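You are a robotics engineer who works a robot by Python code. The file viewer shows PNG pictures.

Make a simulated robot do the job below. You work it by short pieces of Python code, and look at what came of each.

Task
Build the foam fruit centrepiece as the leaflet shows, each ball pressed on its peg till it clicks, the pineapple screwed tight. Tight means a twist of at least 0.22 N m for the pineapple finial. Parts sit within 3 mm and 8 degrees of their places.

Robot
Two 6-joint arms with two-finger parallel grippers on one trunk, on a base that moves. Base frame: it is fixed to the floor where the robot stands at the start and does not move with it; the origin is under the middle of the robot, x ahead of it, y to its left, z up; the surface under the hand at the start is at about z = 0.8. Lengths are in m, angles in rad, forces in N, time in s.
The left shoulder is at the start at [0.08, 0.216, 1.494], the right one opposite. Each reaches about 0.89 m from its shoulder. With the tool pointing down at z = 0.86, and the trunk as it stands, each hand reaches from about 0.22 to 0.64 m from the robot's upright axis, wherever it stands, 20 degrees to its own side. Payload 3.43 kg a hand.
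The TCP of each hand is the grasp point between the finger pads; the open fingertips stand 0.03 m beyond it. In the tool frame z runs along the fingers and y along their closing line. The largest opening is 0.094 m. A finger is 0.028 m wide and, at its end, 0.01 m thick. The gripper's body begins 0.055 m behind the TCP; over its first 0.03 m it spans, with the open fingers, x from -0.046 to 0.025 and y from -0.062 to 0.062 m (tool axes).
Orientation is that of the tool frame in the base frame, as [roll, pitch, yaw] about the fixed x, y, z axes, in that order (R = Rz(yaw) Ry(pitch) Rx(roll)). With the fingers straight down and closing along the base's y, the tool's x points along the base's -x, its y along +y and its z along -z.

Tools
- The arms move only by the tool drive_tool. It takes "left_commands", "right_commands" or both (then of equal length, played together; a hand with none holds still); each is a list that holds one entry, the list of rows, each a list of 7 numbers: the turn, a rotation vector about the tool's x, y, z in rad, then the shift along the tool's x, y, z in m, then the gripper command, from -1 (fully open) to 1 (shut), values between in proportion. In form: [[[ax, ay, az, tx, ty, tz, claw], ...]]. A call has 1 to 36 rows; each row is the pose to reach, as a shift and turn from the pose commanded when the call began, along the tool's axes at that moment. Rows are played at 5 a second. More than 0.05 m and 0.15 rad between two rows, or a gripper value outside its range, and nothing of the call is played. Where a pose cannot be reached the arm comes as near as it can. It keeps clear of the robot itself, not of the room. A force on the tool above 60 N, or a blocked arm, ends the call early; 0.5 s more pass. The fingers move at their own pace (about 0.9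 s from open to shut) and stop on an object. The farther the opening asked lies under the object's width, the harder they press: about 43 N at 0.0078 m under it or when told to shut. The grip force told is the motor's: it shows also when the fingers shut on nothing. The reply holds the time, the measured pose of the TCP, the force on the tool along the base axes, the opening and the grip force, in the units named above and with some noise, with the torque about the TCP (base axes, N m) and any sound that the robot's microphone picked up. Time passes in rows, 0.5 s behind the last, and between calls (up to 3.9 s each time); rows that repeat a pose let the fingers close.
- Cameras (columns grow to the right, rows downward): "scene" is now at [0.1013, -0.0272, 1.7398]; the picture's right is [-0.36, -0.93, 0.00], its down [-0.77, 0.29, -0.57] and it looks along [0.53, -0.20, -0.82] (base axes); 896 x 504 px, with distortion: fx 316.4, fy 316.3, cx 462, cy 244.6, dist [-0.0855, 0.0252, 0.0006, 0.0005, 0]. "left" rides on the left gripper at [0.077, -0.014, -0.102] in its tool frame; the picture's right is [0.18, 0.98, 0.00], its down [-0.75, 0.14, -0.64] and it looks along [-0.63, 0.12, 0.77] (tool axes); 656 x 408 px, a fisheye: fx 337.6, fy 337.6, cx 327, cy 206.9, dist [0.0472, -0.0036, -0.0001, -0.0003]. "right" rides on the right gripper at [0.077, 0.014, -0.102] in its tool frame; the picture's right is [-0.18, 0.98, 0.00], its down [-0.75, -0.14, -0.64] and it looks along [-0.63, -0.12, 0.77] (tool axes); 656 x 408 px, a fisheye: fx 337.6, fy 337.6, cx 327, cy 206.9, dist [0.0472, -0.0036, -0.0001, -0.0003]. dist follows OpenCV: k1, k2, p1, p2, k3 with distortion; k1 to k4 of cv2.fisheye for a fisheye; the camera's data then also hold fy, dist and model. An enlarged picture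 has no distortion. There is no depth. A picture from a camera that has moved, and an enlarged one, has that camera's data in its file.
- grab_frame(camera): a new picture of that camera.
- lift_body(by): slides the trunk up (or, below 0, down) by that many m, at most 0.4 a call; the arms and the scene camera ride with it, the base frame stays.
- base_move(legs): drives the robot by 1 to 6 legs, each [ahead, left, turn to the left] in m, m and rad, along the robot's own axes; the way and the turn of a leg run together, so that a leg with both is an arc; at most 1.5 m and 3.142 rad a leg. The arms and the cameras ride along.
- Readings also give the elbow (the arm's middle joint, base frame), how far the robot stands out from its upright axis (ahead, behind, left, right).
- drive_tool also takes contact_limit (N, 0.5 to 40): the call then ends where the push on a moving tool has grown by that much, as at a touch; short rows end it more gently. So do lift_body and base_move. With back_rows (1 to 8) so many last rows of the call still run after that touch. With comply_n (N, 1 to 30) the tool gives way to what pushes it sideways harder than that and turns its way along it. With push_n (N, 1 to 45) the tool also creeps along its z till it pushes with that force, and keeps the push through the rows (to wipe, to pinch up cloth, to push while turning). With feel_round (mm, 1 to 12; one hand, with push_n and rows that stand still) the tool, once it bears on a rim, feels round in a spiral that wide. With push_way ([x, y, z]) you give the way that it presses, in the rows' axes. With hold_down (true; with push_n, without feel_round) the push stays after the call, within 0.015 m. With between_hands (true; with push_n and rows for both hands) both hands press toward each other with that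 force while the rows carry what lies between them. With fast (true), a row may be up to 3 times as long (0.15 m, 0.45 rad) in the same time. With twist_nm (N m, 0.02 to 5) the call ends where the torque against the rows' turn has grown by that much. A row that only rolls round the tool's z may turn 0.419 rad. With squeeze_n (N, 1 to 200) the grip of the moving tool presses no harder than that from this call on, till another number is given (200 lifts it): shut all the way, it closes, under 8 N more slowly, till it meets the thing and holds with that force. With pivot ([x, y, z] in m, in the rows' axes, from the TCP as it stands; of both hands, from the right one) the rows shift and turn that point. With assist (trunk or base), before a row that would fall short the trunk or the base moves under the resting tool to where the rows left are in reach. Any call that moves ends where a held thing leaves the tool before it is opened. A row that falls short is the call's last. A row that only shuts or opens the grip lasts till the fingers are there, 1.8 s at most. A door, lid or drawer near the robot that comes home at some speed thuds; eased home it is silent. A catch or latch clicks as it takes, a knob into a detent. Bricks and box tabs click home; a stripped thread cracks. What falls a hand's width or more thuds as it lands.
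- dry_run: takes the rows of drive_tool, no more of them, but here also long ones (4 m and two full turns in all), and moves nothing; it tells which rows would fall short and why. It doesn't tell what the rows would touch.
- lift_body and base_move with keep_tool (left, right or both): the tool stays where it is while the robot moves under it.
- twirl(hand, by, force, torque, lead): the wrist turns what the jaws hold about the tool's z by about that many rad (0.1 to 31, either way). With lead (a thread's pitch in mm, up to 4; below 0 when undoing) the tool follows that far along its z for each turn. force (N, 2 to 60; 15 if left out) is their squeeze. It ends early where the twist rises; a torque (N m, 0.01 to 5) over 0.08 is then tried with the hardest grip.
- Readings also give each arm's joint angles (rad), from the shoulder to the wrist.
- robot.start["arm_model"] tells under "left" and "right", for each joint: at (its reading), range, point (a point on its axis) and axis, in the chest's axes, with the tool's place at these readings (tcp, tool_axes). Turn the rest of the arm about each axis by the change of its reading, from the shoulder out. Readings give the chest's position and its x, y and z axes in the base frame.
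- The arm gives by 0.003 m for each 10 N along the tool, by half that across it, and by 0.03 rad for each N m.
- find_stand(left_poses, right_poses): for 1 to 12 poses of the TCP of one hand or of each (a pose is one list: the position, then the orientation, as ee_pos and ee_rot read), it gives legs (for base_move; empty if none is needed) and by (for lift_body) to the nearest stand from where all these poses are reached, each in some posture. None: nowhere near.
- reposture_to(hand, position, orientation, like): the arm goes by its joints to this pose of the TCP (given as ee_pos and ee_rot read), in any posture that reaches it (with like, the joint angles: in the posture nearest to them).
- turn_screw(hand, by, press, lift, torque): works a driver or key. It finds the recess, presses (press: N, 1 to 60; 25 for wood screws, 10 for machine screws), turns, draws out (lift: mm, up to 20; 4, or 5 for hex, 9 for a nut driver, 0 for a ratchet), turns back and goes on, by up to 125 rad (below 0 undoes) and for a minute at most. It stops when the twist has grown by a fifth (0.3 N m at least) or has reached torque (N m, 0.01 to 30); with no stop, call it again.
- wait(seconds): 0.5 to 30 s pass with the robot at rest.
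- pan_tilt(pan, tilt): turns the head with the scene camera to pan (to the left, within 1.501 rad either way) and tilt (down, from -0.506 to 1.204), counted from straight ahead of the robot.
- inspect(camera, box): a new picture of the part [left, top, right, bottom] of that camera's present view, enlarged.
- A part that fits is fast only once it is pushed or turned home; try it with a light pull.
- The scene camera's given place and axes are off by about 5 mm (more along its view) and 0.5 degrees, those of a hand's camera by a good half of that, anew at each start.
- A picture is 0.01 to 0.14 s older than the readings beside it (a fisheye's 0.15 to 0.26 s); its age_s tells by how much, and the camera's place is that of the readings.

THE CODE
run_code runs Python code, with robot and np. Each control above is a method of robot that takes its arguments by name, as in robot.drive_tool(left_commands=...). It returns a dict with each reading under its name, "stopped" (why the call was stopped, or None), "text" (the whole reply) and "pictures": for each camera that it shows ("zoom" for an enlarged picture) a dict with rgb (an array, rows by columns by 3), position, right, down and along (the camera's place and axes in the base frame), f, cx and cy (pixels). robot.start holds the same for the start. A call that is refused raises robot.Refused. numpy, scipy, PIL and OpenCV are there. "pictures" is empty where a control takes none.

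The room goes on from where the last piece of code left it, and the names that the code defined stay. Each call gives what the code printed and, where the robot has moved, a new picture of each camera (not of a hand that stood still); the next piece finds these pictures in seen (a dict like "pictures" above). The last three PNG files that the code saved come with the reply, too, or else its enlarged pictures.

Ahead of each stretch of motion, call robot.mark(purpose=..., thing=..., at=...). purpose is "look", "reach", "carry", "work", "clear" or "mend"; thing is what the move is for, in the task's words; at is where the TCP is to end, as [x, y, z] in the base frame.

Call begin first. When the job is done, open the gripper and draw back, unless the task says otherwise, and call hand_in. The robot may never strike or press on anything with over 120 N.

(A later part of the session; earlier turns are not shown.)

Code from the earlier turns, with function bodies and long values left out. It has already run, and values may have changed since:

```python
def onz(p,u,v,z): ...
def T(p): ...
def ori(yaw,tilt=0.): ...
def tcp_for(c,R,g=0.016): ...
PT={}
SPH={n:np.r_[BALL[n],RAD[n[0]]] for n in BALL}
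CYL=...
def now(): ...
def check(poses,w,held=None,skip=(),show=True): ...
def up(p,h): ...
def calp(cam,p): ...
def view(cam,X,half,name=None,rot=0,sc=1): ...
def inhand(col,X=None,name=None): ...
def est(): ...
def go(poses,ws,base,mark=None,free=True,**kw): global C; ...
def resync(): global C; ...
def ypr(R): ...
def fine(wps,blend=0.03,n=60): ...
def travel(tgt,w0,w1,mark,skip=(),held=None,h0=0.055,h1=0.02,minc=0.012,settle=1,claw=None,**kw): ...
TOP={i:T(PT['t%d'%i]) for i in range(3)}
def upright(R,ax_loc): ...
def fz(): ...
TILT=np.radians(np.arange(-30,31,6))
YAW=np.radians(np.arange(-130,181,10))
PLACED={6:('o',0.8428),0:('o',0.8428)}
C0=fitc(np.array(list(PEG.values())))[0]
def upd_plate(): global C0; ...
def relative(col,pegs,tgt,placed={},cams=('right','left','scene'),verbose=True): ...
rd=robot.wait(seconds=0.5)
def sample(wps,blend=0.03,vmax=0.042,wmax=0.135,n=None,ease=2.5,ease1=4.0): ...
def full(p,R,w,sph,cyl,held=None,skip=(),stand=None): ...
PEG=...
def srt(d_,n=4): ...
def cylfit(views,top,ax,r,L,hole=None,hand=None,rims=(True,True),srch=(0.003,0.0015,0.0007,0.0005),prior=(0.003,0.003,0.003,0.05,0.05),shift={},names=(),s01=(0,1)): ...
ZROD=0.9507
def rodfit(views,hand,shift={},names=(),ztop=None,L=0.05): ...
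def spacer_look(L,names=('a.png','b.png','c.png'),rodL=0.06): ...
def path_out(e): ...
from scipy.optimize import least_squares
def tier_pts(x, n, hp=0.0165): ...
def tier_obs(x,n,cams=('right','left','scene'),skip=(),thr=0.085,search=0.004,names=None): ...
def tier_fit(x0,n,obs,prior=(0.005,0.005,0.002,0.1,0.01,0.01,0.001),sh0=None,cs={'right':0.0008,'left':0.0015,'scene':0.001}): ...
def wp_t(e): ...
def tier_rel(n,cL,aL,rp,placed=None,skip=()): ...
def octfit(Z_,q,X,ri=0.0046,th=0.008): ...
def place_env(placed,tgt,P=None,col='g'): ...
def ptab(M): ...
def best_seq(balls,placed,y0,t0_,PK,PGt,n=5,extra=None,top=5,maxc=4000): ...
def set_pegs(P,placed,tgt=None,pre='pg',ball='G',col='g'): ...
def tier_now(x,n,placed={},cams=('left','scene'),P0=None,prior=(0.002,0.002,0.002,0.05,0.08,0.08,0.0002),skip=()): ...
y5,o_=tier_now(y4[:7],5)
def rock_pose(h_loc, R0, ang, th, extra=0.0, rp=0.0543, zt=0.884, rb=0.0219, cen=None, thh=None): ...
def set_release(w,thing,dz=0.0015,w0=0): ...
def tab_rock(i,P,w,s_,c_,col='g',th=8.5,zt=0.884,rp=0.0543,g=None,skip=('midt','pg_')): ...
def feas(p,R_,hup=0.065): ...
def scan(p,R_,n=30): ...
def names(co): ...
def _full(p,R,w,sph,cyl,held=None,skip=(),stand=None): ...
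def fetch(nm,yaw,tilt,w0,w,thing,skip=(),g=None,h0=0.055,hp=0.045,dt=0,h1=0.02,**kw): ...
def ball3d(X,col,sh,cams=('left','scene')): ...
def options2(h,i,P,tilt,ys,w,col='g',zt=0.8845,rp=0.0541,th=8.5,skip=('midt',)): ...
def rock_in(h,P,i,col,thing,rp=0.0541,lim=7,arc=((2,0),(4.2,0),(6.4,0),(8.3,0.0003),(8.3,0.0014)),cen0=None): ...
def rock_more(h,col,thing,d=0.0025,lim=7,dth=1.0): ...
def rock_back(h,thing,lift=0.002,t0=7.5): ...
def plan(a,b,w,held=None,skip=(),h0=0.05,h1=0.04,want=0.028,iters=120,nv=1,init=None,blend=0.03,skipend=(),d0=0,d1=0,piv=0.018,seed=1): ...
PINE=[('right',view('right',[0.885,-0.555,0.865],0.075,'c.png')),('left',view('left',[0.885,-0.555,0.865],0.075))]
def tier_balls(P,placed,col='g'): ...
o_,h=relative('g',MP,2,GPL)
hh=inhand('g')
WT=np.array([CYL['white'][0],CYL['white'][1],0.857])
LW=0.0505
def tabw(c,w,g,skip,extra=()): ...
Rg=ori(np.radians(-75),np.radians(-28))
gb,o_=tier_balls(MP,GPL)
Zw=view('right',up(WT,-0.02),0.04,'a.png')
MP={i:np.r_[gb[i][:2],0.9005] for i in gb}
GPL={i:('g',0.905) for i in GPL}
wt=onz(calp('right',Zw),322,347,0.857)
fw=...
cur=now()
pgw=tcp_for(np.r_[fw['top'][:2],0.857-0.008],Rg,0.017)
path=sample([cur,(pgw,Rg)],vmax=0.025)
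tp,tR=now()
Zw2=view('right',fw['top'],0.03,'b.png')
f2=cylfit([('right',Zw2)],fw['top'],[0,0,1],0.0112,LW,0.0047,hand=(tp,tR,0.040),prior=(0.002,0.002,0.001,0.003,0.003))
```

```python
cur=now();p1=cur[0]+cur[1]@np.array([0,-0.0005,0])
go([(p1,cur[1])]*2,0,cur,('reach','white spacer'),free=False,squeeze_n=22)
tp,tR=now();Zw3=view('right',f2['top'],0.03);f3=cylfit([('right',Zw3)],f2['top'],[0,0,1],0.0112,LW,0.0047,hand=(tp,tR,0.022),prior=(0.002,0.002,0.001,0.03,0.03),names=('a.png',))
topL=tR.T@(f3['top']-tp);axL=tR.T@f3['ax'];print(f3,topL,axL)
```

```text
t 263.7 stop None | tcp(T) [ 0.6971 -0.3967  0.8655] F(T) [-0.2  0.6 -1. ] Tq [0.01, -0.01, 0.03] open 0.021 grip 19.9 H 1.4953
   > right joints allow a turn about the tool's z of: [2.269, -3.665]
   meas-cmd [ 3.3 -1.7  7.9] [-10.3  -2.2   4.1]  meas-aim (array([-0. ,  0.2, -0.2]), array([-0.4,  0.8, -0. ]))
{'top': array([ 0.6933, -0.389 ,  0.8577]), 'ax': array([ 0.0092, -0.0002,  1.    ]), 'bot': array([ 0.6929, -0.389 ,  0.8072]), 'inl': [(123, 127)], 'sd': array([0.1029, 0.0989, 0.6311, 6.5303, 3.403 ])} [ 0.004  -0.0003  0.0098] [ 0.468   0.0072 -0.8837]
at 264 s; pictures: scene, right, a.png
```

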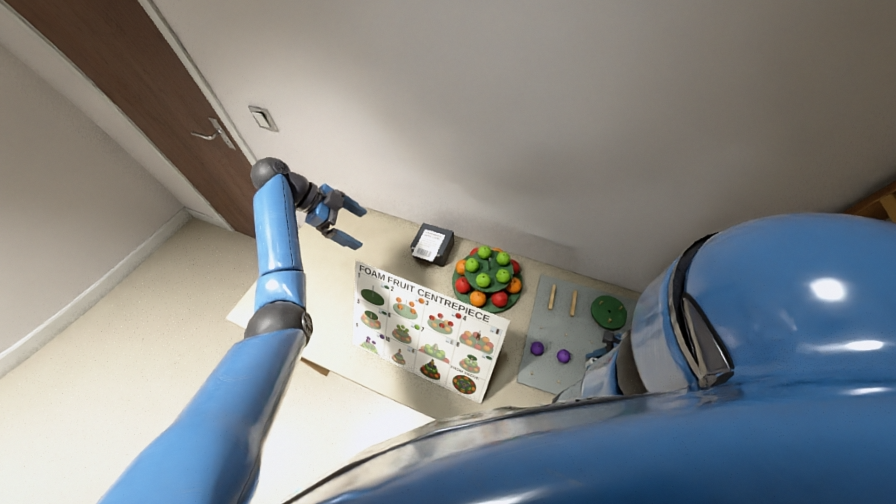

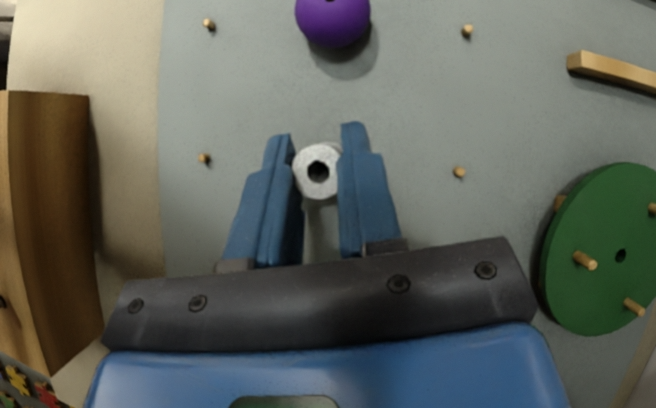

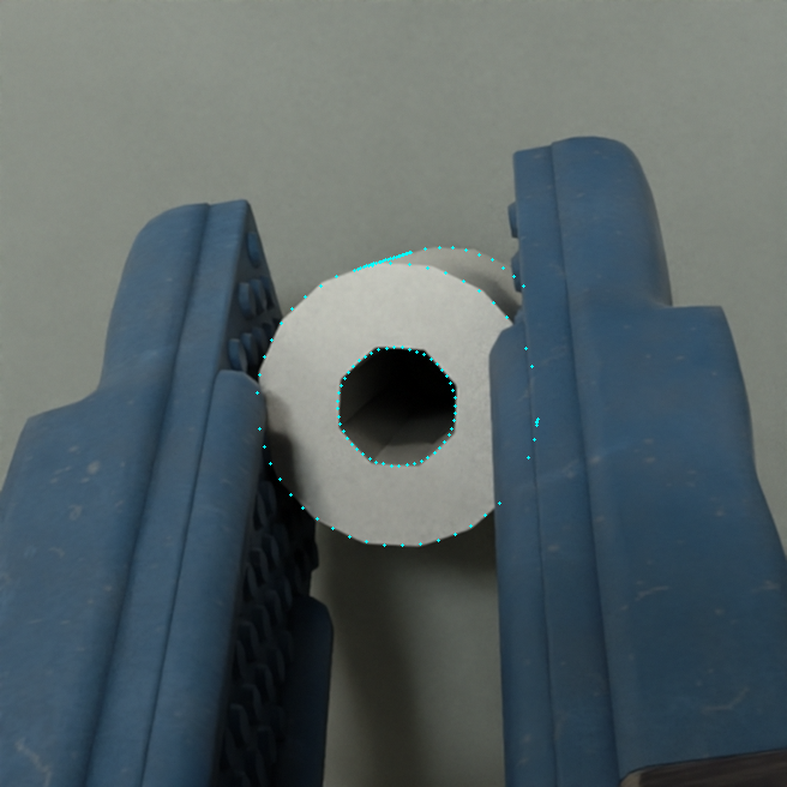

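```python
CYL.pop('white');axL=axL*np.array([1,0.5,1]);axL/=np.linalg.norm(axL)
Rp=upright(ori(np.radians(-73),np.radians(-28)),axL)
tg=(np.r_[C0,ZROD+0.007+LW]-Rp@topL,Rp)
heldW=[np.r_[topL-s*axL,0.0115] for s in(0.008,0.022,0.032,0.042)]
travel(tg,0.022,0.022,('carry','white spacer'),held=heldW,h0=0.045,h1=0.022,minc=0.016,settle=2,nv=2,iters=350)
fs,fr,o_,sh,vs=spacer_look(LW,rodL=0.025)
```

```text
via [-0.001  0.022 -0.023  0.     0.     0.001  0.014 -0.015  0.     0.   ] cost 0.497
clear (0.013, 'b:rod') [(0.013, 'b:rod')]
Traceback (most recent call last):
  File "code168", line 5, in <module>
    travel(tg,0.022,0.022,('carry','white spacer'),held=heldW,h0=0.045,h1=0.022,minc=0.016,settle=2,nv=2,iters=350)
    ~~~~~~^^^^^^^^^^^^^^^^^^^^^^^^^^^^^^^^^^^^^^^^^^^^^^^^^^^^^^^^^^^^^^^^^^^^^^^^^^^^^^^^^^^^^^^^^^^^^^^^^^^^^^^^^
  File "code48", line 6, in travel
    if check(fine(W_),np.interp(np.linspace(0,n,60),np.arange(n),ws),held=held,skip=skip)<minc: raise RuntimeError('too close')
                                                                                                ^^^^^^^^^^^^^^^^^^^^^^^^^^^^^^^
RuntimeError: too close
at 264 s; pictures: none, as the robot has not moved
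```

```python
tg=(np.r_[C0,ZROD+0.006+LW]-Rp@topL,Rp)
travel(tg,0.022,0.022,('carry','white spacer'),held=heldW,h0=0.045,h1=0.024,minc=0.011,settle=2,nv=2,iters=100,init=[-0.001,0.022,-0.023,0,0,0.001,0.014,-0.010,0,0])
fs,fr,o_,sh,vs=spacer_look(LW,rodL=0.025)
```

```text
via [-0.001  0.022 -0.023  0.     0.     0.001  0.014 -0.01   0.     0.   ] cost 0.518
clear (0.012, 'b:rod') [(0.012, 'b:rod')]
rows 17
t 267.4 stop None | tcp(T) [ 0.8582 -0.0285  1.0154] F(T) [ 0.4  0.2 -0.4] Tq [-0.02, 0.01, 0.0] open 0.021 grip 20.2 H 1.4953
   > right joints allow a turn about the tool's z of: [1.222, -4.712]
   meas-cmd [1.4 1.4 3.4] [-11.1  -5.7   3.3]  meas-aim (array([ 1.5, -0.3,  1.2]), array([-1.2, -1.2, -0.5]))
right:B0,B2,B4,B3,B1 left:B2,B4,B5,B3,B1 scene:B6,B2,B4,B7,B5,B3 | plate [0.7 0.5] -0.07 cams [ 0.4  0.5  0.3 -0.3  1.2 -0.5 -0.3 -1.1  0.3] maxres 1.1
spacer {'top': array([ 0.8557, -0.0213,  1.0102]), 'ax': array([-0.0155,  0.0032,  0.9999]), 'bot': array([ 0.8565, -0.0215,  0.9598]), 'inl': [(124, 139), (45, 46), (122, 126)], 'sd': array([0.061 , 0.0587, 0.0809, 3.7959, 3.0155])} 
rod {'top': array([ 0.8552, -0.0206,  0.9397]), 'ax': array([-0.0001, -0.0001,  1.    ]), 'bot': array([ 0.8552, -0.0206,  0.9147]), 'inl': [(24, 24), (23, 24)], 'sd': array([0.1511, 0.135 , 0.1   , 1.9916, 1.9899])} 
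plate centre [ 0.8548 -0.0203  0.84  ]
at 267 s; pictures: scene, right, a.png, b.png, c.png
```

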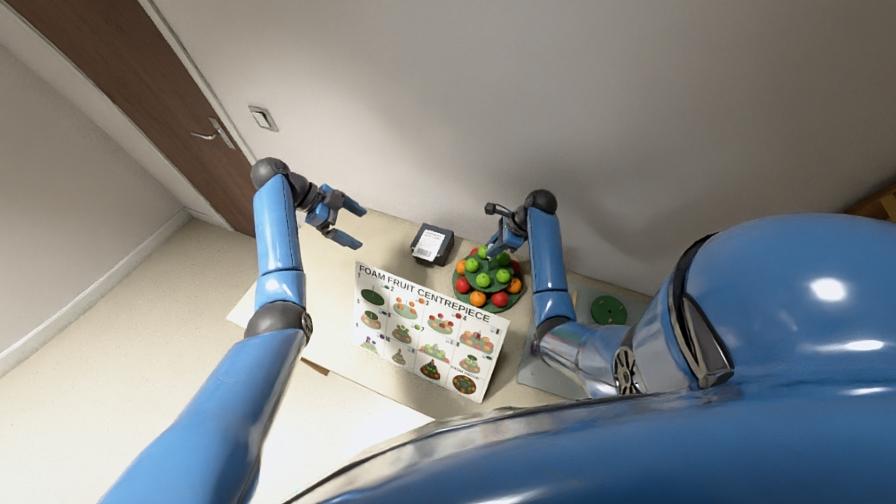

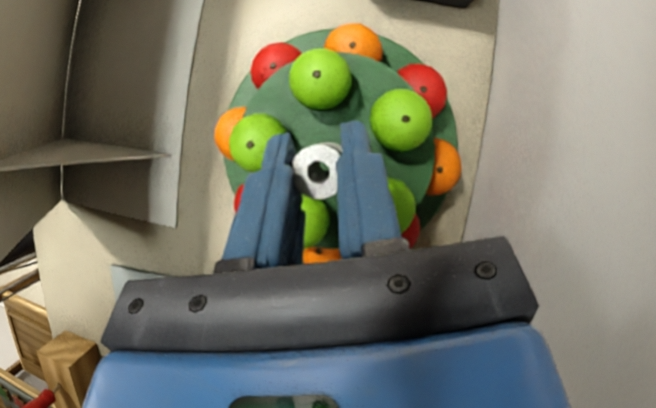

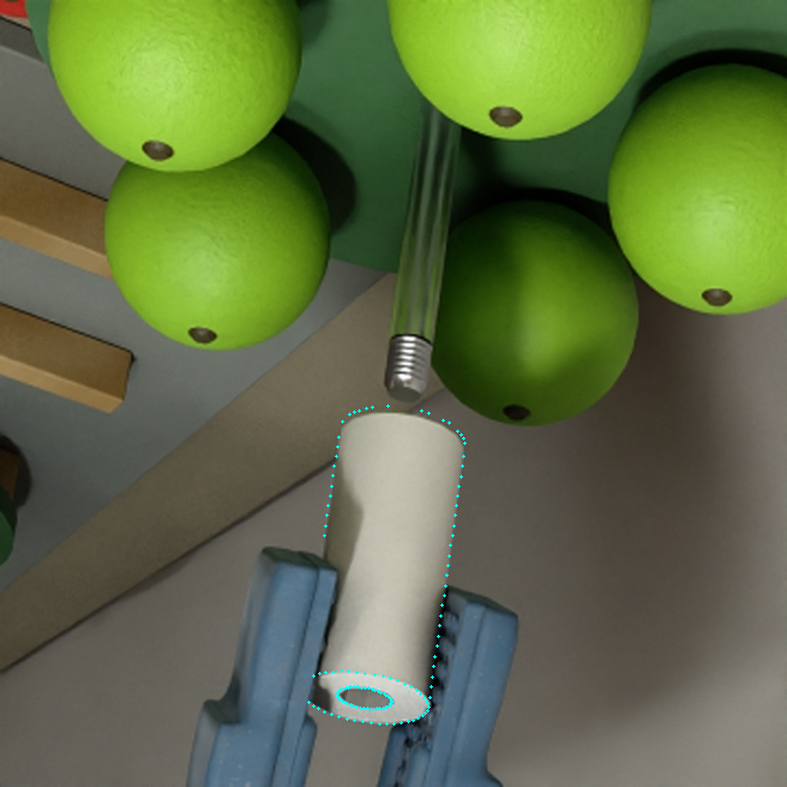

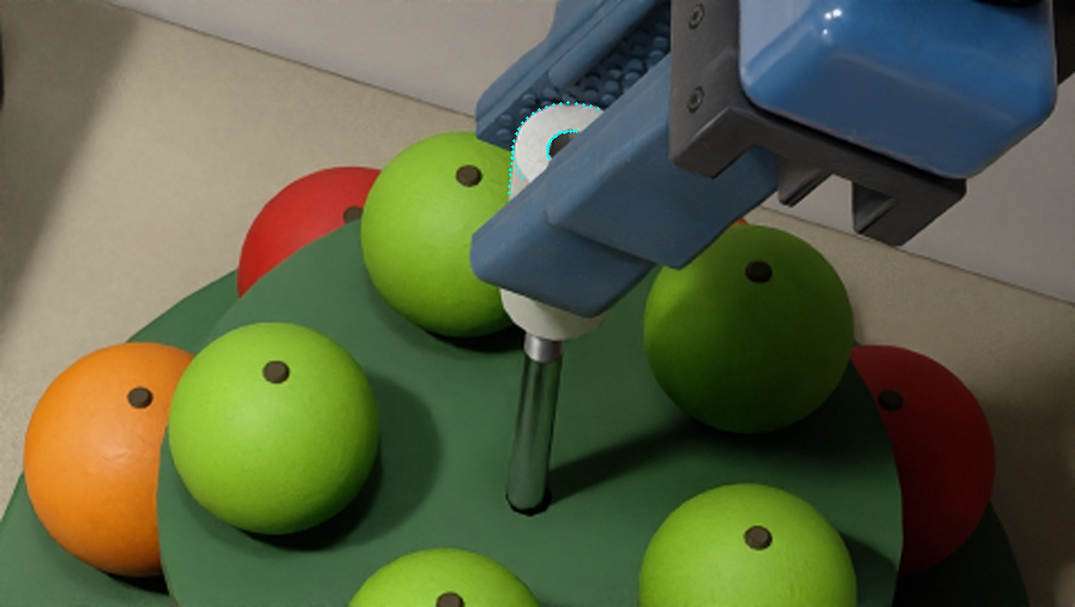

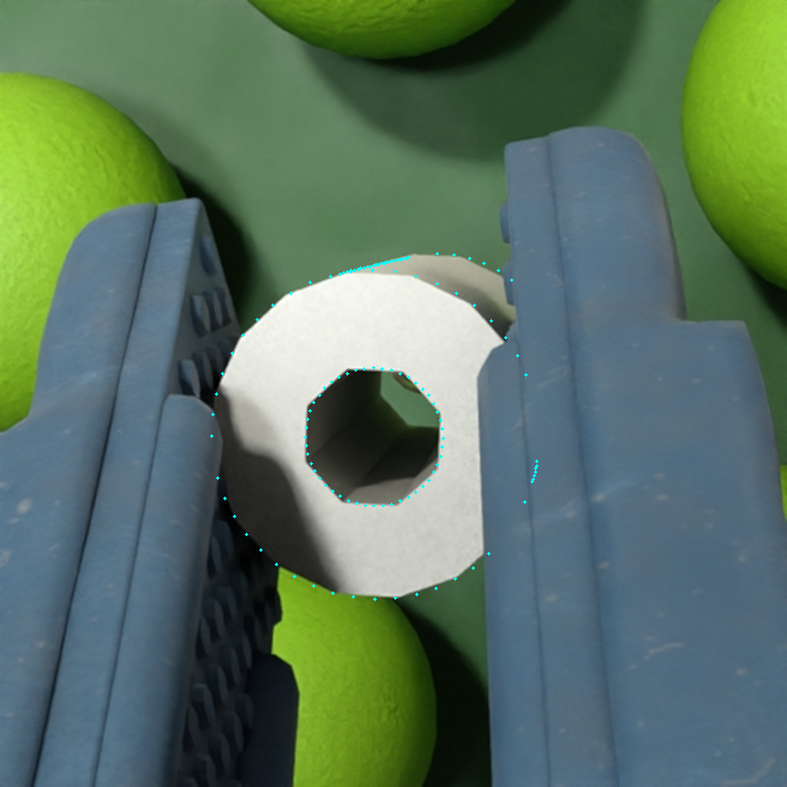

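```python
tp,tR=now();hand=(tp,tR,0.022)
for L_ in(0.0485,0.049,0.0495):
    f_=cylfit(vs,fs['top'],fs['ax'],0.0112,L_,0.0047,hand=hand,shift=sh,prior=(0.002,0.002,0.002,0.03,0.03));print(L_,f_)
Z_=view('right',fs['top'],0.007,'a.png',sc=1.5);print(Z_['rgb'].shape)
```

```text
0.0485 {'top': array([ 0.8557, -0.0214,  1.0101]), 'ax': array([-0.0136, -0.0012,  0.9999]), 'bot': array([ 0.8564, -0.0213,  0.9616]), 'inl': [(136, 145), (45, 46), (120, 126)], 'sd': array([0.0611, 0.0588, 0.077 , 3.4499, 2.9609])}
0.049 {'top': array([ 0.8557, -0.0214,  1.0102]), 'ax': array([-0.0148, -0.0002,  0.9999]), 'bot': array([ 0.8564, -0.0214,  0.9612]), 'inl': [(145, 145), (45, 46), (122, 127)], 'sd': array([0.0606, 0.058 , 0.0738, 3.3777, 2.8232])}
0.0495 {'top': array([ 0.8557, -0.0213,  1.0103]), 'ax': array([-0.0173,  0.0033,  0.9998]), 'bot': array([ 0.8565, -0.0215,  0.9608]), 'inl': [(145, 145), (45, 46), (122, 125)], 'sd': array([0.0604, 0.0579, 0.074 , 3.3867, 2.8651])}
(656, 656, 3)
at 267 s; pictures: a.png
```

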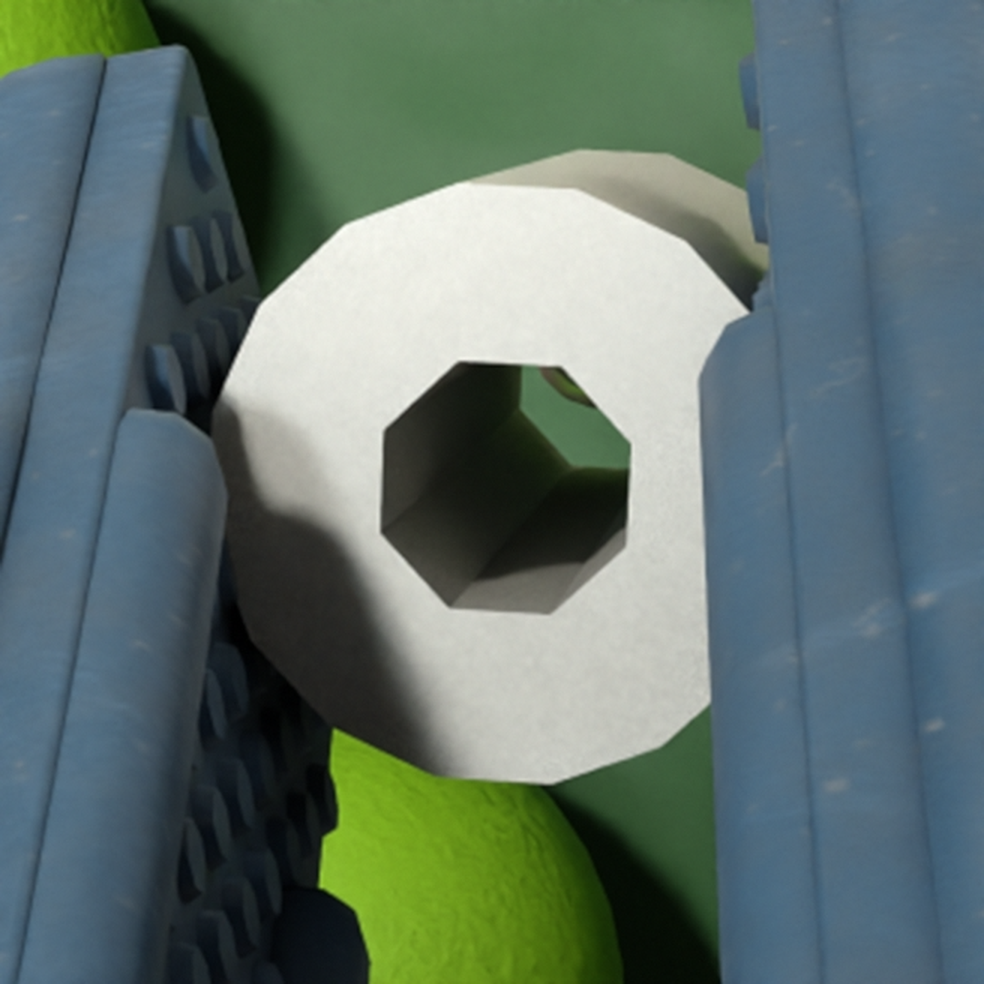

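```python
LW=0.0492;q=calp('right',Z_);zt_=fs['top'][2]+sh['right'][2]
S=lambda pts,z:np.array([onz(q,(u+0.5)/1.5-0.5,(v+0.5)/1.5-0.5,z) for u,v in pts])
tv=S([(458,361),(560,367),(631,443),(626,545),(551,614),(450,608),(381,532),(385,430)],zt_);c_t=tv.mean(0)
bv=S([(567,465),(520,407)],zt_-LW);db=(bv-tv[[5,6]]).mean(0);print('top',c_t,'bottom-top',(bv-tv[[5,6]])*1000,'r',np.linalg.norm(tv-c_t,axis=1).round(4))
c_b=c_t+db;re_=S([(541,368),(552,388),(572,401),(596,407)],ZROD-0.001+sh['right'][2])
rodp=fr['top'][:2]+sh['right'][:2];print('bottom',c_b,'rod prior',rodp,'edge radii',np.linalg.norm(re_[:,:2]-rodp,axis=1))
sol=least_squares(lambda x:np.r_[(np.linalg.norm(re_[:,:2]-x,axis=1)-0.00395)/0.0001,(x-rodp)/0.001],rodp).x;print(sol,'rod - bottom',(sol-c_b[:2])*1000)
```

```text
top [ 0.8559 -0.0209  1.0106] bottom-top [[  0.1227  -0.1561 -49.2   ]
 [  0.2987  -0.0556 -49.2   ]] r [0.0049 0.0049 0.0049 0.0049 0.0049 0.0049 0.0049 0.0049]
bottom [ 0.8562 -0.021   0.9614] rod prior [ 0.8556 -0.0202] edge radii [0.0043 0.0043 0.004  0.0037]
[ 0.8549 -0.02  ] rod - bottom [-1.2422  1.0135]
at 267 s; pictures: none, as the robot has not moved
```

```python
cur=now();axw=np.array([-0.008,0.001,1.]);axw/=np.linalg.norm(axw)
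botL=cur[1].T@(c_b-cur[0]);axL=cur[1].T@axw;topL=botL+LW*axL;R1=upright(cur[1],axL);b1=c_b+[-0.0012,0.0009,0]
go([(up(b1,-z)-R1@botL,R1) for z in(0.002,0.006,0.010,0.014,0.018,0.023,0.028,0.033,0.038)],0,cur,('carry','white spacer'),free=False,contact_limit=6)
tp,tR=now();print('bottom',tp+tR@botL,'F',T(rd['right_force']))
view('left',np.r_[C0,0.94],0.06,'a.png',rot=2);view('right',tp+tR@topL,0.015,'b.png');
```

```text
t 269.6 stop None | tcp(T) [ 0.8588 -0.0297  0.9769] F(T) [-0.7  1.5 -0.4] Tq [0.01, 0.01, 0.01] open 0.021 grip 19.8 H 1.4954
   > right joints allow a turn about the tool's z of: [1.222, -4.712]
   meas-cmd [ 1.5 -0.8  4. ] [-9.  -4.7  3.9]  meas-aim (array([-0.1, -1.7,  0.6]), array([2.2, 1.1, 0.7]))
bottom [ 0.8547 -0.0217  0.924 ] F [-0.656   1.5132 -0.4   ]
at 270 s; pictures: scene, right, a.png, b.png
```

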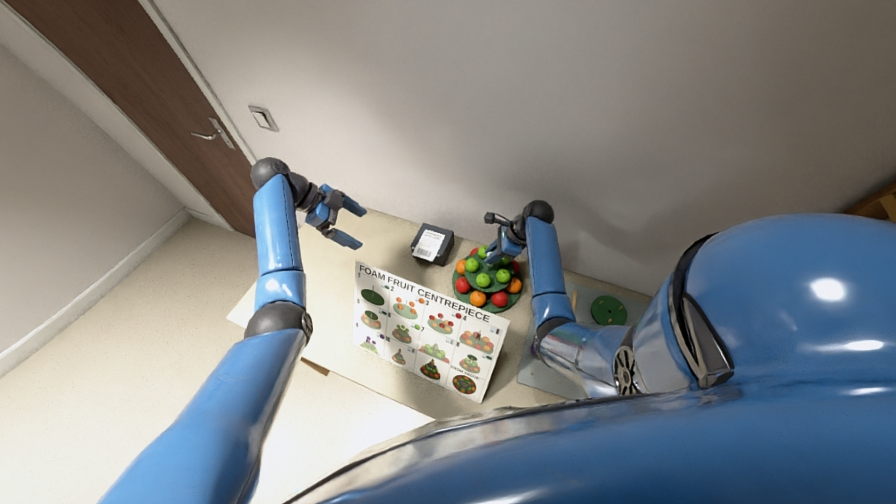

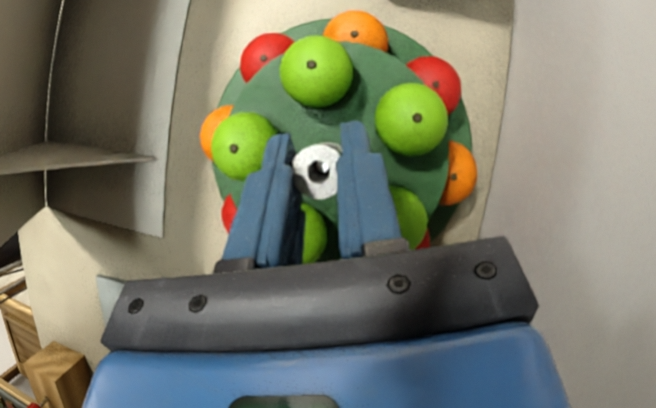

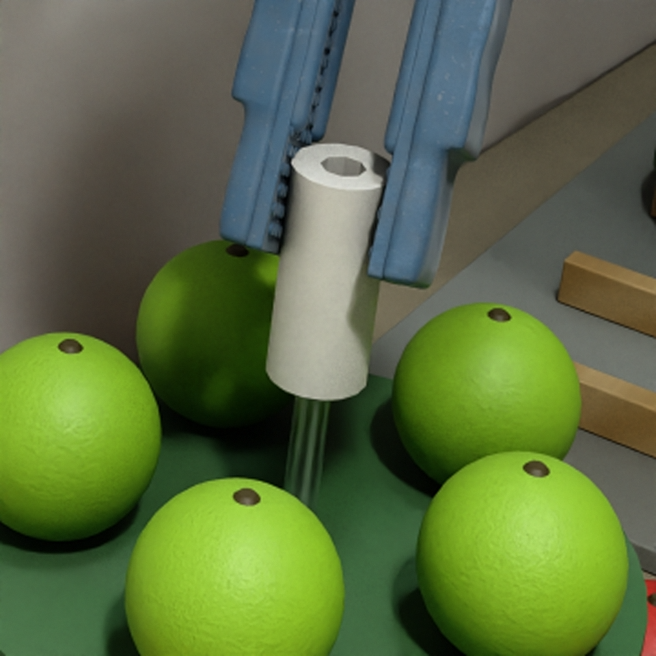

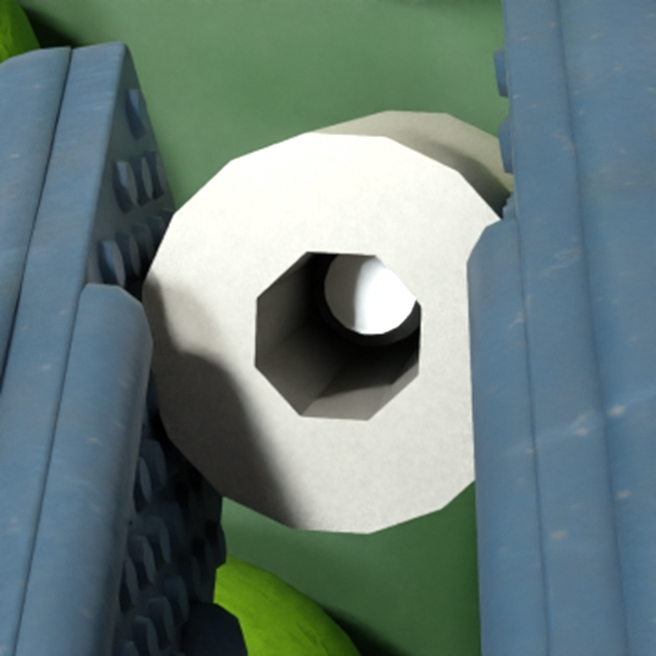

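```python
cur=now();d=np.array([-0.0003,0.0009,0]);tot=(cur[0]+cur[1]@botL)[2]-0.8835+0.001
zs=np.r_[np.arange(0.004,tot-0.006,0.005),tot-0.004,tot-0.0015,tot]
go([(cur[0]+d+[0,0,-z],cur[1]) for z in zs],0,cur,('carry','white spacer'),free=False,contact_limit=8)
tp,tR=now();print('bottom',tp+tR@botL,'F',T(rd['right_force']))
view('left',np.r_[C0,0.91],0.06,'a.png',rot=2);view('scene',np.r_[C0,0.90],0.04,'b.png');
```

```text
t 271.8 stop None | tcp(T) [ 0.8574 -0.03    0.9395] F(T) [0.1 0.9 7.2] Tq [0.03, 0.01, 0.04] open 0.021 grip 20.1 H 1.4943
   > right joints allow a turn about the tool's z of: [1.222, -4.538]
   meas-cmd [ 2.8 -1.6  8. ] [-9.2 -8.   3.5]  meas-aim (array([ 1.1, -0.5,  4. ]), array([-0.3, -3.3, -0.4]))
bottom [ 0.8558 -0.0213  0.8865] F [0.149  0.9369 7.2   ]
at 272 s; pictures: scene, right, a.png, b.png
```

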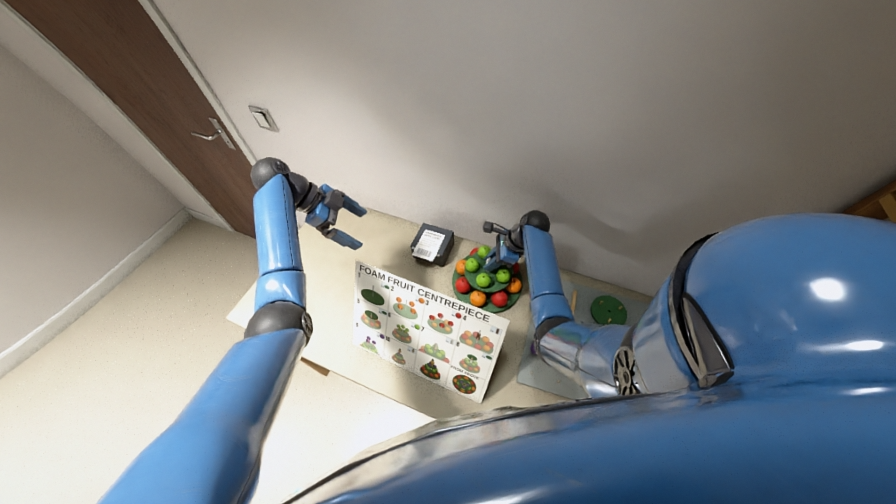

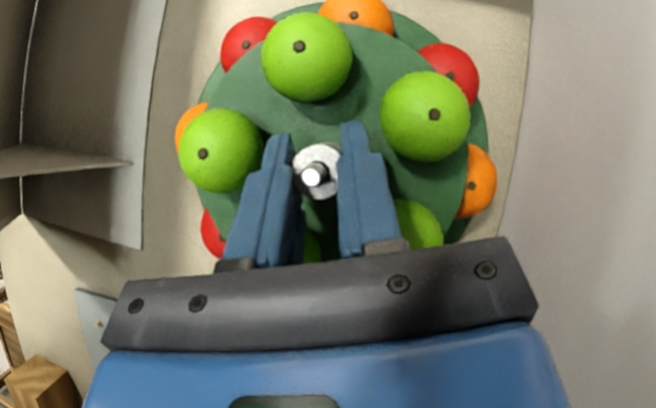

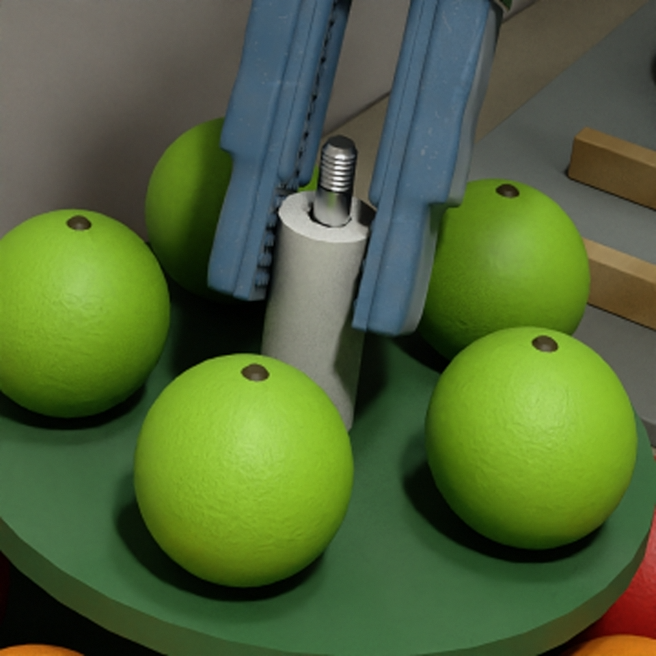

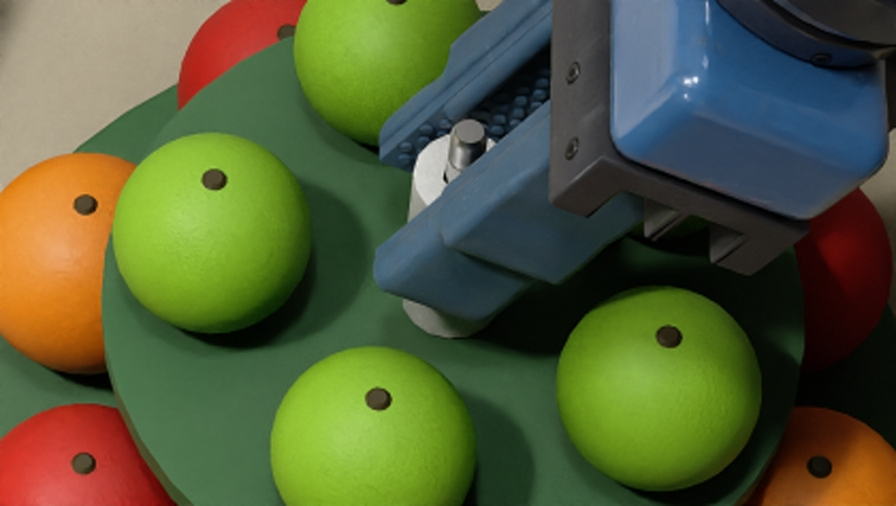

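```python
tp,tR=now();top=tp+tR@topL;hand=(tp,tR,0.022)
o_,_=relative(None,PEG,np.r_[C0,0.84],PLACED);sh={c:o_['cam'][3*i:3*i+3] for i,c in enumerate(('right','left','scene'))}
vs=[('left',view('left',top-[0,0,0.02],0.04)),('scene',view('scene',top-[0,0,0.02],0.04)),('right',view('right',top,0.02))]
f_=cylfit(vs,top-[0,0,0.001],[0,0,1],0.0112,LW,0.0047,hand=hand,shift=sh,prior=(0.002,0.002,0.003,0.01,0.01),rims=(True,False),names=('a.png','b.png'));print(f_)
for L_ in(0.049,0.050,0.051,0.052):
    f2_=cylfit(vs,f_['top'],[0,0,1],0.0112,L_,0.0047,hand=hand,shift=sh,prior=(0.002,0.002,0.003,0.01,0.01),srch=(0.001,0.0005));print(L_,f2_['top'],f2_['inl'])
print(tier_balls(MP,GPL)[0].keys())
```

```text
right:B0,B2,B3,B1 left:B2,B4,B5,B3,B1 scene:B6,B2,B4,B7,B5,B3 | plate [ 1.  -0.1] -0.06 cams [ 0.8 -0.   0.8 -1.   1.5 -0.6 -0.6 -0.6  0.2] maxres 1.0
{'top': array([ 0.8552, -0.0213,  0.9344]), 'ax': array([-0.0115, -0.0046,  0.9999]), 'bot': array([ 0.8557, -0.021 ,  0.8852]), 'inl': [(114, 120), (42, 46), (100, 105)], 'sd': array([0.0628, 0.0595, 0.0938, 4.0564, 3.6134])}
0.049 [ 0.8552 -0.0213  0.9344] [(119, 125), (42, 46), (103, 110)]
0.05 [ 0.8552 -0.0213  0.9344] [(121, 129), (42, 46), (104, 112)]
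0.051 [ 0.8552 -0.0213  0.9344] [(120, 126), (42, 46), (103, 111)]
0.052 [ 0.8552 -0.0213  0.9344] [(120, 127), (42, 46), (106, 113)]
right:B0,B2,B3,B1 left:B2,B4,B5,B3,B1 scene:B6,B2,B4,B7,B5,B3 | plate [ 1.  -0.1] -0.06 cams [ 0.8 -0.1  0.8 -1.   1.5 -0.6 -0.6 -0.6  0.2] maxres 1.0
3 [0.8999 0.0095 0.9049] [ 1.2 -0.1] [('left', 154), ('scene', 114)]
0 [ 0.8014 -0.0208  0.905 ] [ 1.  -0.1] [('left', 144), ('scene', 180)]
1 [ 0.838  -0.0729  0.9049] [ 1.1 -0.1] [('left', 84), ('scene', 178)]
4 [0.8397 0.0301 0.9051] [ 1.1 -0.1] [('left', 170), ('scene', 148)]
dict_keys([3, 0, 1, 4])
at 272 s; pictures: a.png, b.png
```

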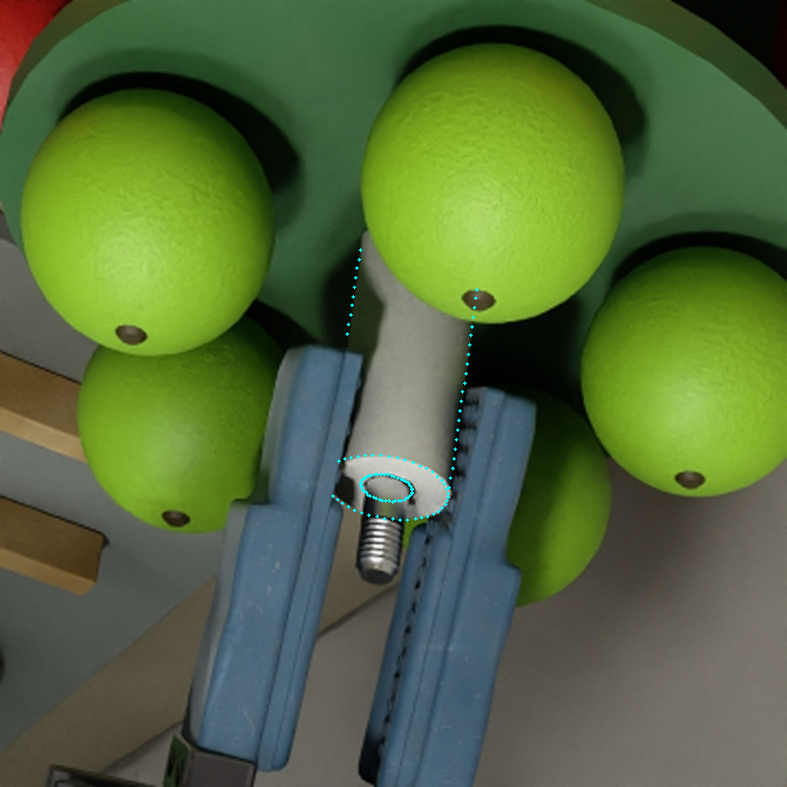

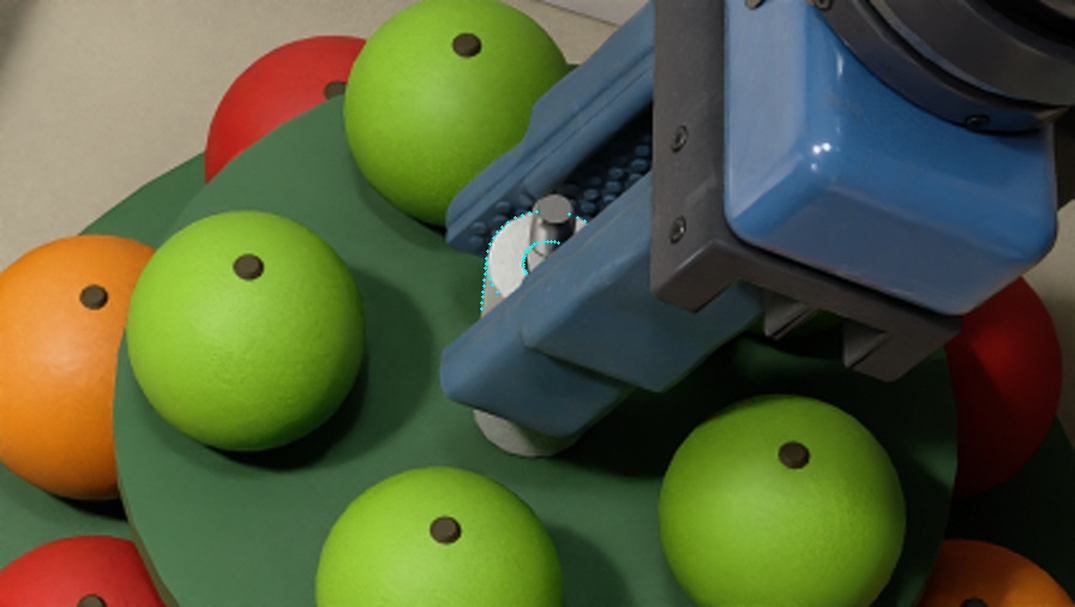

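```python
for i in PEG: PEG[i]=o_['move'](PEG[i])
upd_plate();CYL['midt'][:2]=C0;CYL['brown'][:2]=C0;MP={i:X+np.array([0.0011,-0.0001,0]) for i,X in MP.items()};set_pegs(MP,GPL)
CYL['white']=[C0[0],C0[1],0.0113,0.884,0.9344]
cur=now();go([(up(cur[0],0.002),cur[1]),(up(cur[0],0.003),cur[1])],[0.030,0.030],cur,('clear','white spacer'),free=False,quiet=True);resync();print(rd['right_opening'],T(rd['right_force']),rd.get('heard'))
tmid=(TOP[1]+TOP[2])/2;dv=TOP[2]-TOP[1];yt=np.arctan2(-dv[0],dv[1]);Rt_=ori(yt,0);pre=(np.r_[tmid[:2],0.832+0.032+0.035],Rt_)
def path_out(e):
    A1=(e[0]-0.05*e[1][:,2]+[0,0,0.008],e[1])
    V=(np.array([0.885,-0.22,0.975]),ori(np.radians(-40),np.radians(-14)))
    return [e,A1,V,(up(pre[0],0.03),Rt_),pre]
e=est();W_=path_out(e);P_=sample(W_);n=len(P_);ws=np.interp(np.arange(n),[0,3,n-4,n],[0.030,0.030,0.086,0.086])
print(n)
if check(fine(W_),np.interp(np.linspace(0,n,60),np.arange(n),ws))>0.012:
    go(P_+[P_[-1]]*2,np.r_[ws,0.086,0.086],e,('reach','top tier'))
    xt=np.r_[T(PT['th'])[:2],0.832,np.radians(182.5),0,0,0.036];obt=tier_obs(xt,3);yt_=tier_fit(xt,3,obt,prior=(0.005,0.005,0.001,0.1,0.005,0.005,0.001))
    view('right',xt[:3],0.08,'a.png');view('left',np.r_[C0,0.91],0.07,'b.png',rot=2);PINE.append(('right',view('right',[0.885,-0.555,0.865],0.075,'c.png')))
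```

```text
plate [ 0.8551 -0.0209] -1.510816903606489
   meas-cmd [ 2.1 -0.9  3.3] [-9.8 -6.   2.1]  meas-aim (array([-0.7,  0.7, -4.7]), array([-0.6,  2. , -1.4]))
0.0306 [-0.46    0.3293  0.7   ] None
16
clear (0.014, 'f:white') [(0.014, 'f:white'), (0.014, 'f:white'), (0.014, 'f:white'), (0.016, 'f:white')]
t 276.5 stop None | tcp(T) [ 0.8967 -0.4158  0.8996] F(T) [-0.9 -1.2  0.2] Tq [0.03, 0.01, -0.02] open 0.0857 grip 0.1 H 1.4946
   > right joints allow a turn about the tool's z of: [3.316, -2.618]
   meas-cmd [6.3 0.1 9.7] [-7.9 -2.1  4. ]  meas-aim (array([2.9, 0.5, 0.6]), array([1.8, 3. , 0.4]))
right 0:0.20(0.5,0.0) 1:0.20(1.0,0.2) 2:0.20(0.9,-0.1)
left 0:0.14(0.5,-0.9) 1:0.10(1.4,-2.1) 2:0.14(0.6,-1.2)
scene -0:0.00(-4.0,3.4) -1:0.01(-4.4,4.3) 2:0.16(0.2,-0.3)
tier c [ 0.8781 -0.419   0.8319] ang [182.96   0.13   0.11] r 0.0361 sd [0.7 0.7 0.8 4.5 4.6 4.4 0.2] cams [-0.1  0.3  0.1  0.   0.4 -1.   0.2 -0.7  0.3] maxres 1.5
at 277 s; pictures: scene, right, a.png, b.png, c.png
```

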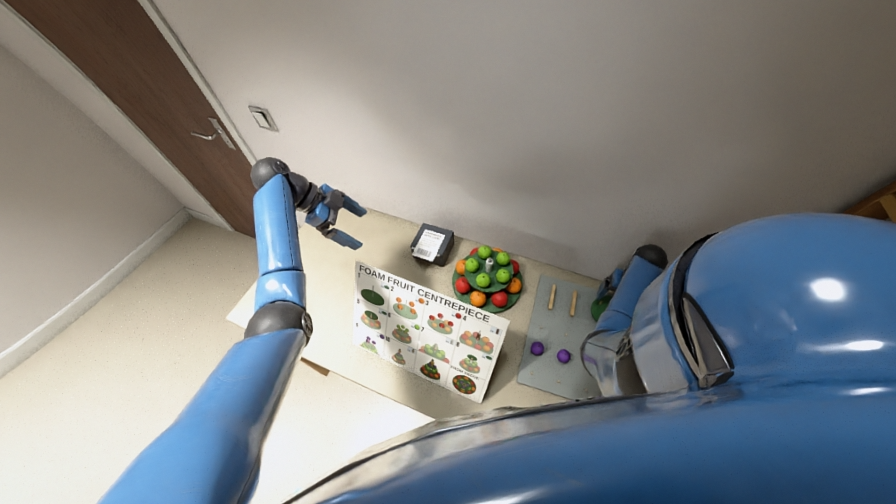

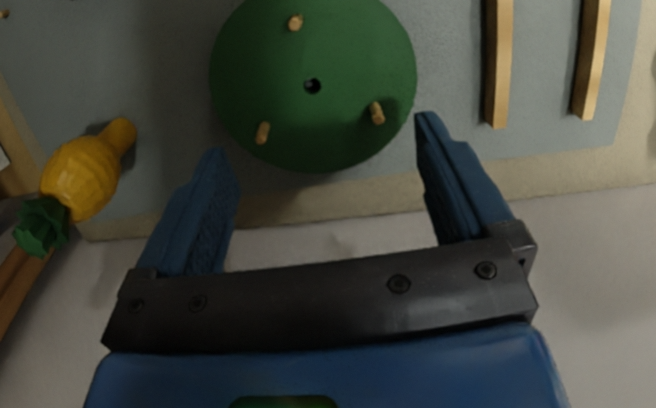

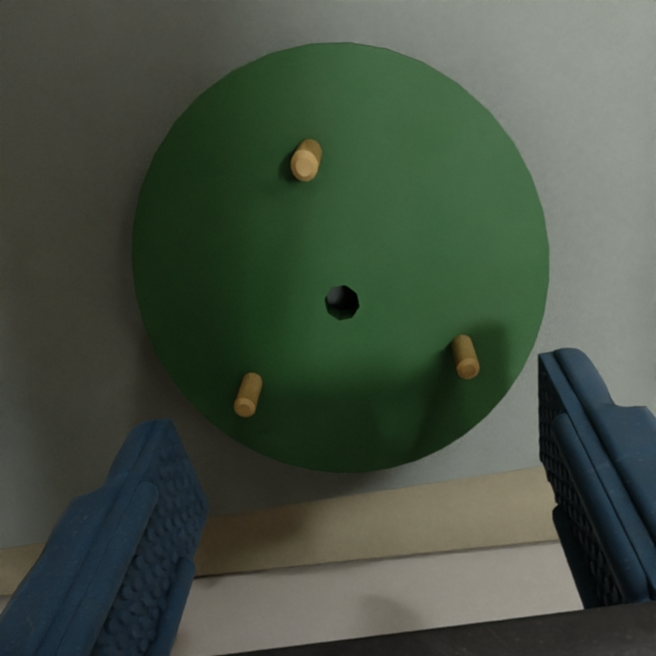

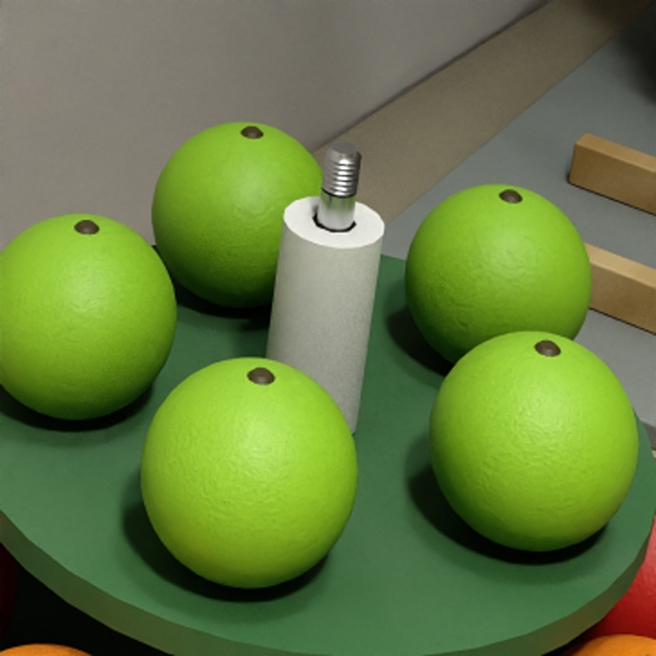

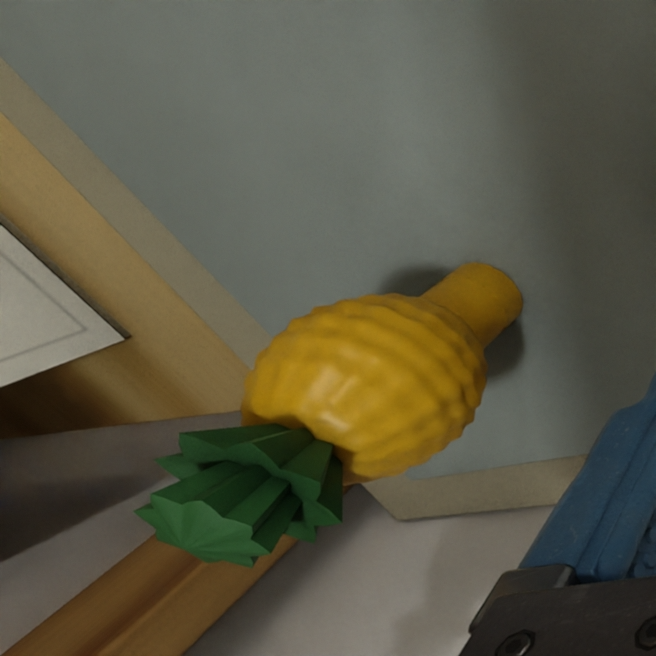

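```python
Pt=tier_pts(np.r_[yt_[:4],0,0,yt_[6]],3);mid_=(Pt[1]+Pt[2])/2+yt_[7:10];Rt_=ori(yt_[3]-np.pi,0);ztop=yt_[2]+yt_[9]
cur=now();pg=np.r_[mid_[:2],ztop+0.0302]
path=sample([cur,(pg,Rt_)],vmax=0.02)
go(path+[path[-1]],0.082,cur,('reach','top tier'),free=False,contact_limit=4)
tp,tR=now();ob=tier_obs(yt_[:7],3,cams=('right',));yb=tier_fit(yt_[:7],3,ob,prior=(0.003,0.003,0.002,0.05,0.003,0.003,0.0001),cs={'right':0.0001,'left':1,'scene':1});print('hole in tool',tR.T@(yb[:3]-tp),np.degrees(yb[3]-np.pi-ypr(tR)[0]))
view('left',np.r_[pg[:2],0.84],0.05,'a.png',rot=2);view('right',np.r_[pg[:2],0.84],0.06,'b.png');
```

```text
t 278.9 stop None | tcp(T) [ 0.8947 -0.4186  0.8616] F(T) [ 0.2  0.3 -0.1] Tq [0.04, -0.01, 0.02] open 0.0819 grip 0.4 H 1.4946
   > right joints allow a turn about the tool's z of: [3.316, -2.618]
   meas-cmd [ 5.6 -0.3  9.2] [-11.1  -8.3   4.3]  meas-aim (array([-0.8, -0. , -0.5]), array([-3.2, -6.2,  0.3]))
right 0:0.20(0.6,-0.2) 1:0.20(0.7,-0.2) 2:0.19(0.7,-0.2)
tier c [ 0.878  -0.4183  0.8318] ang [183.     0.13   0.11] r 0.0361 sd [0.4 0.2 0.7 5.1 2.9 3.  0.1] cams [-0.  0. -0.  0.  0.  0.  0.  0.  0.] maxres 0.2
hole in tool [0.0174 0.0005 0.0297] 0.016339568428897503
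at 279 s; pictures: scene, right, a.png, b.png
```

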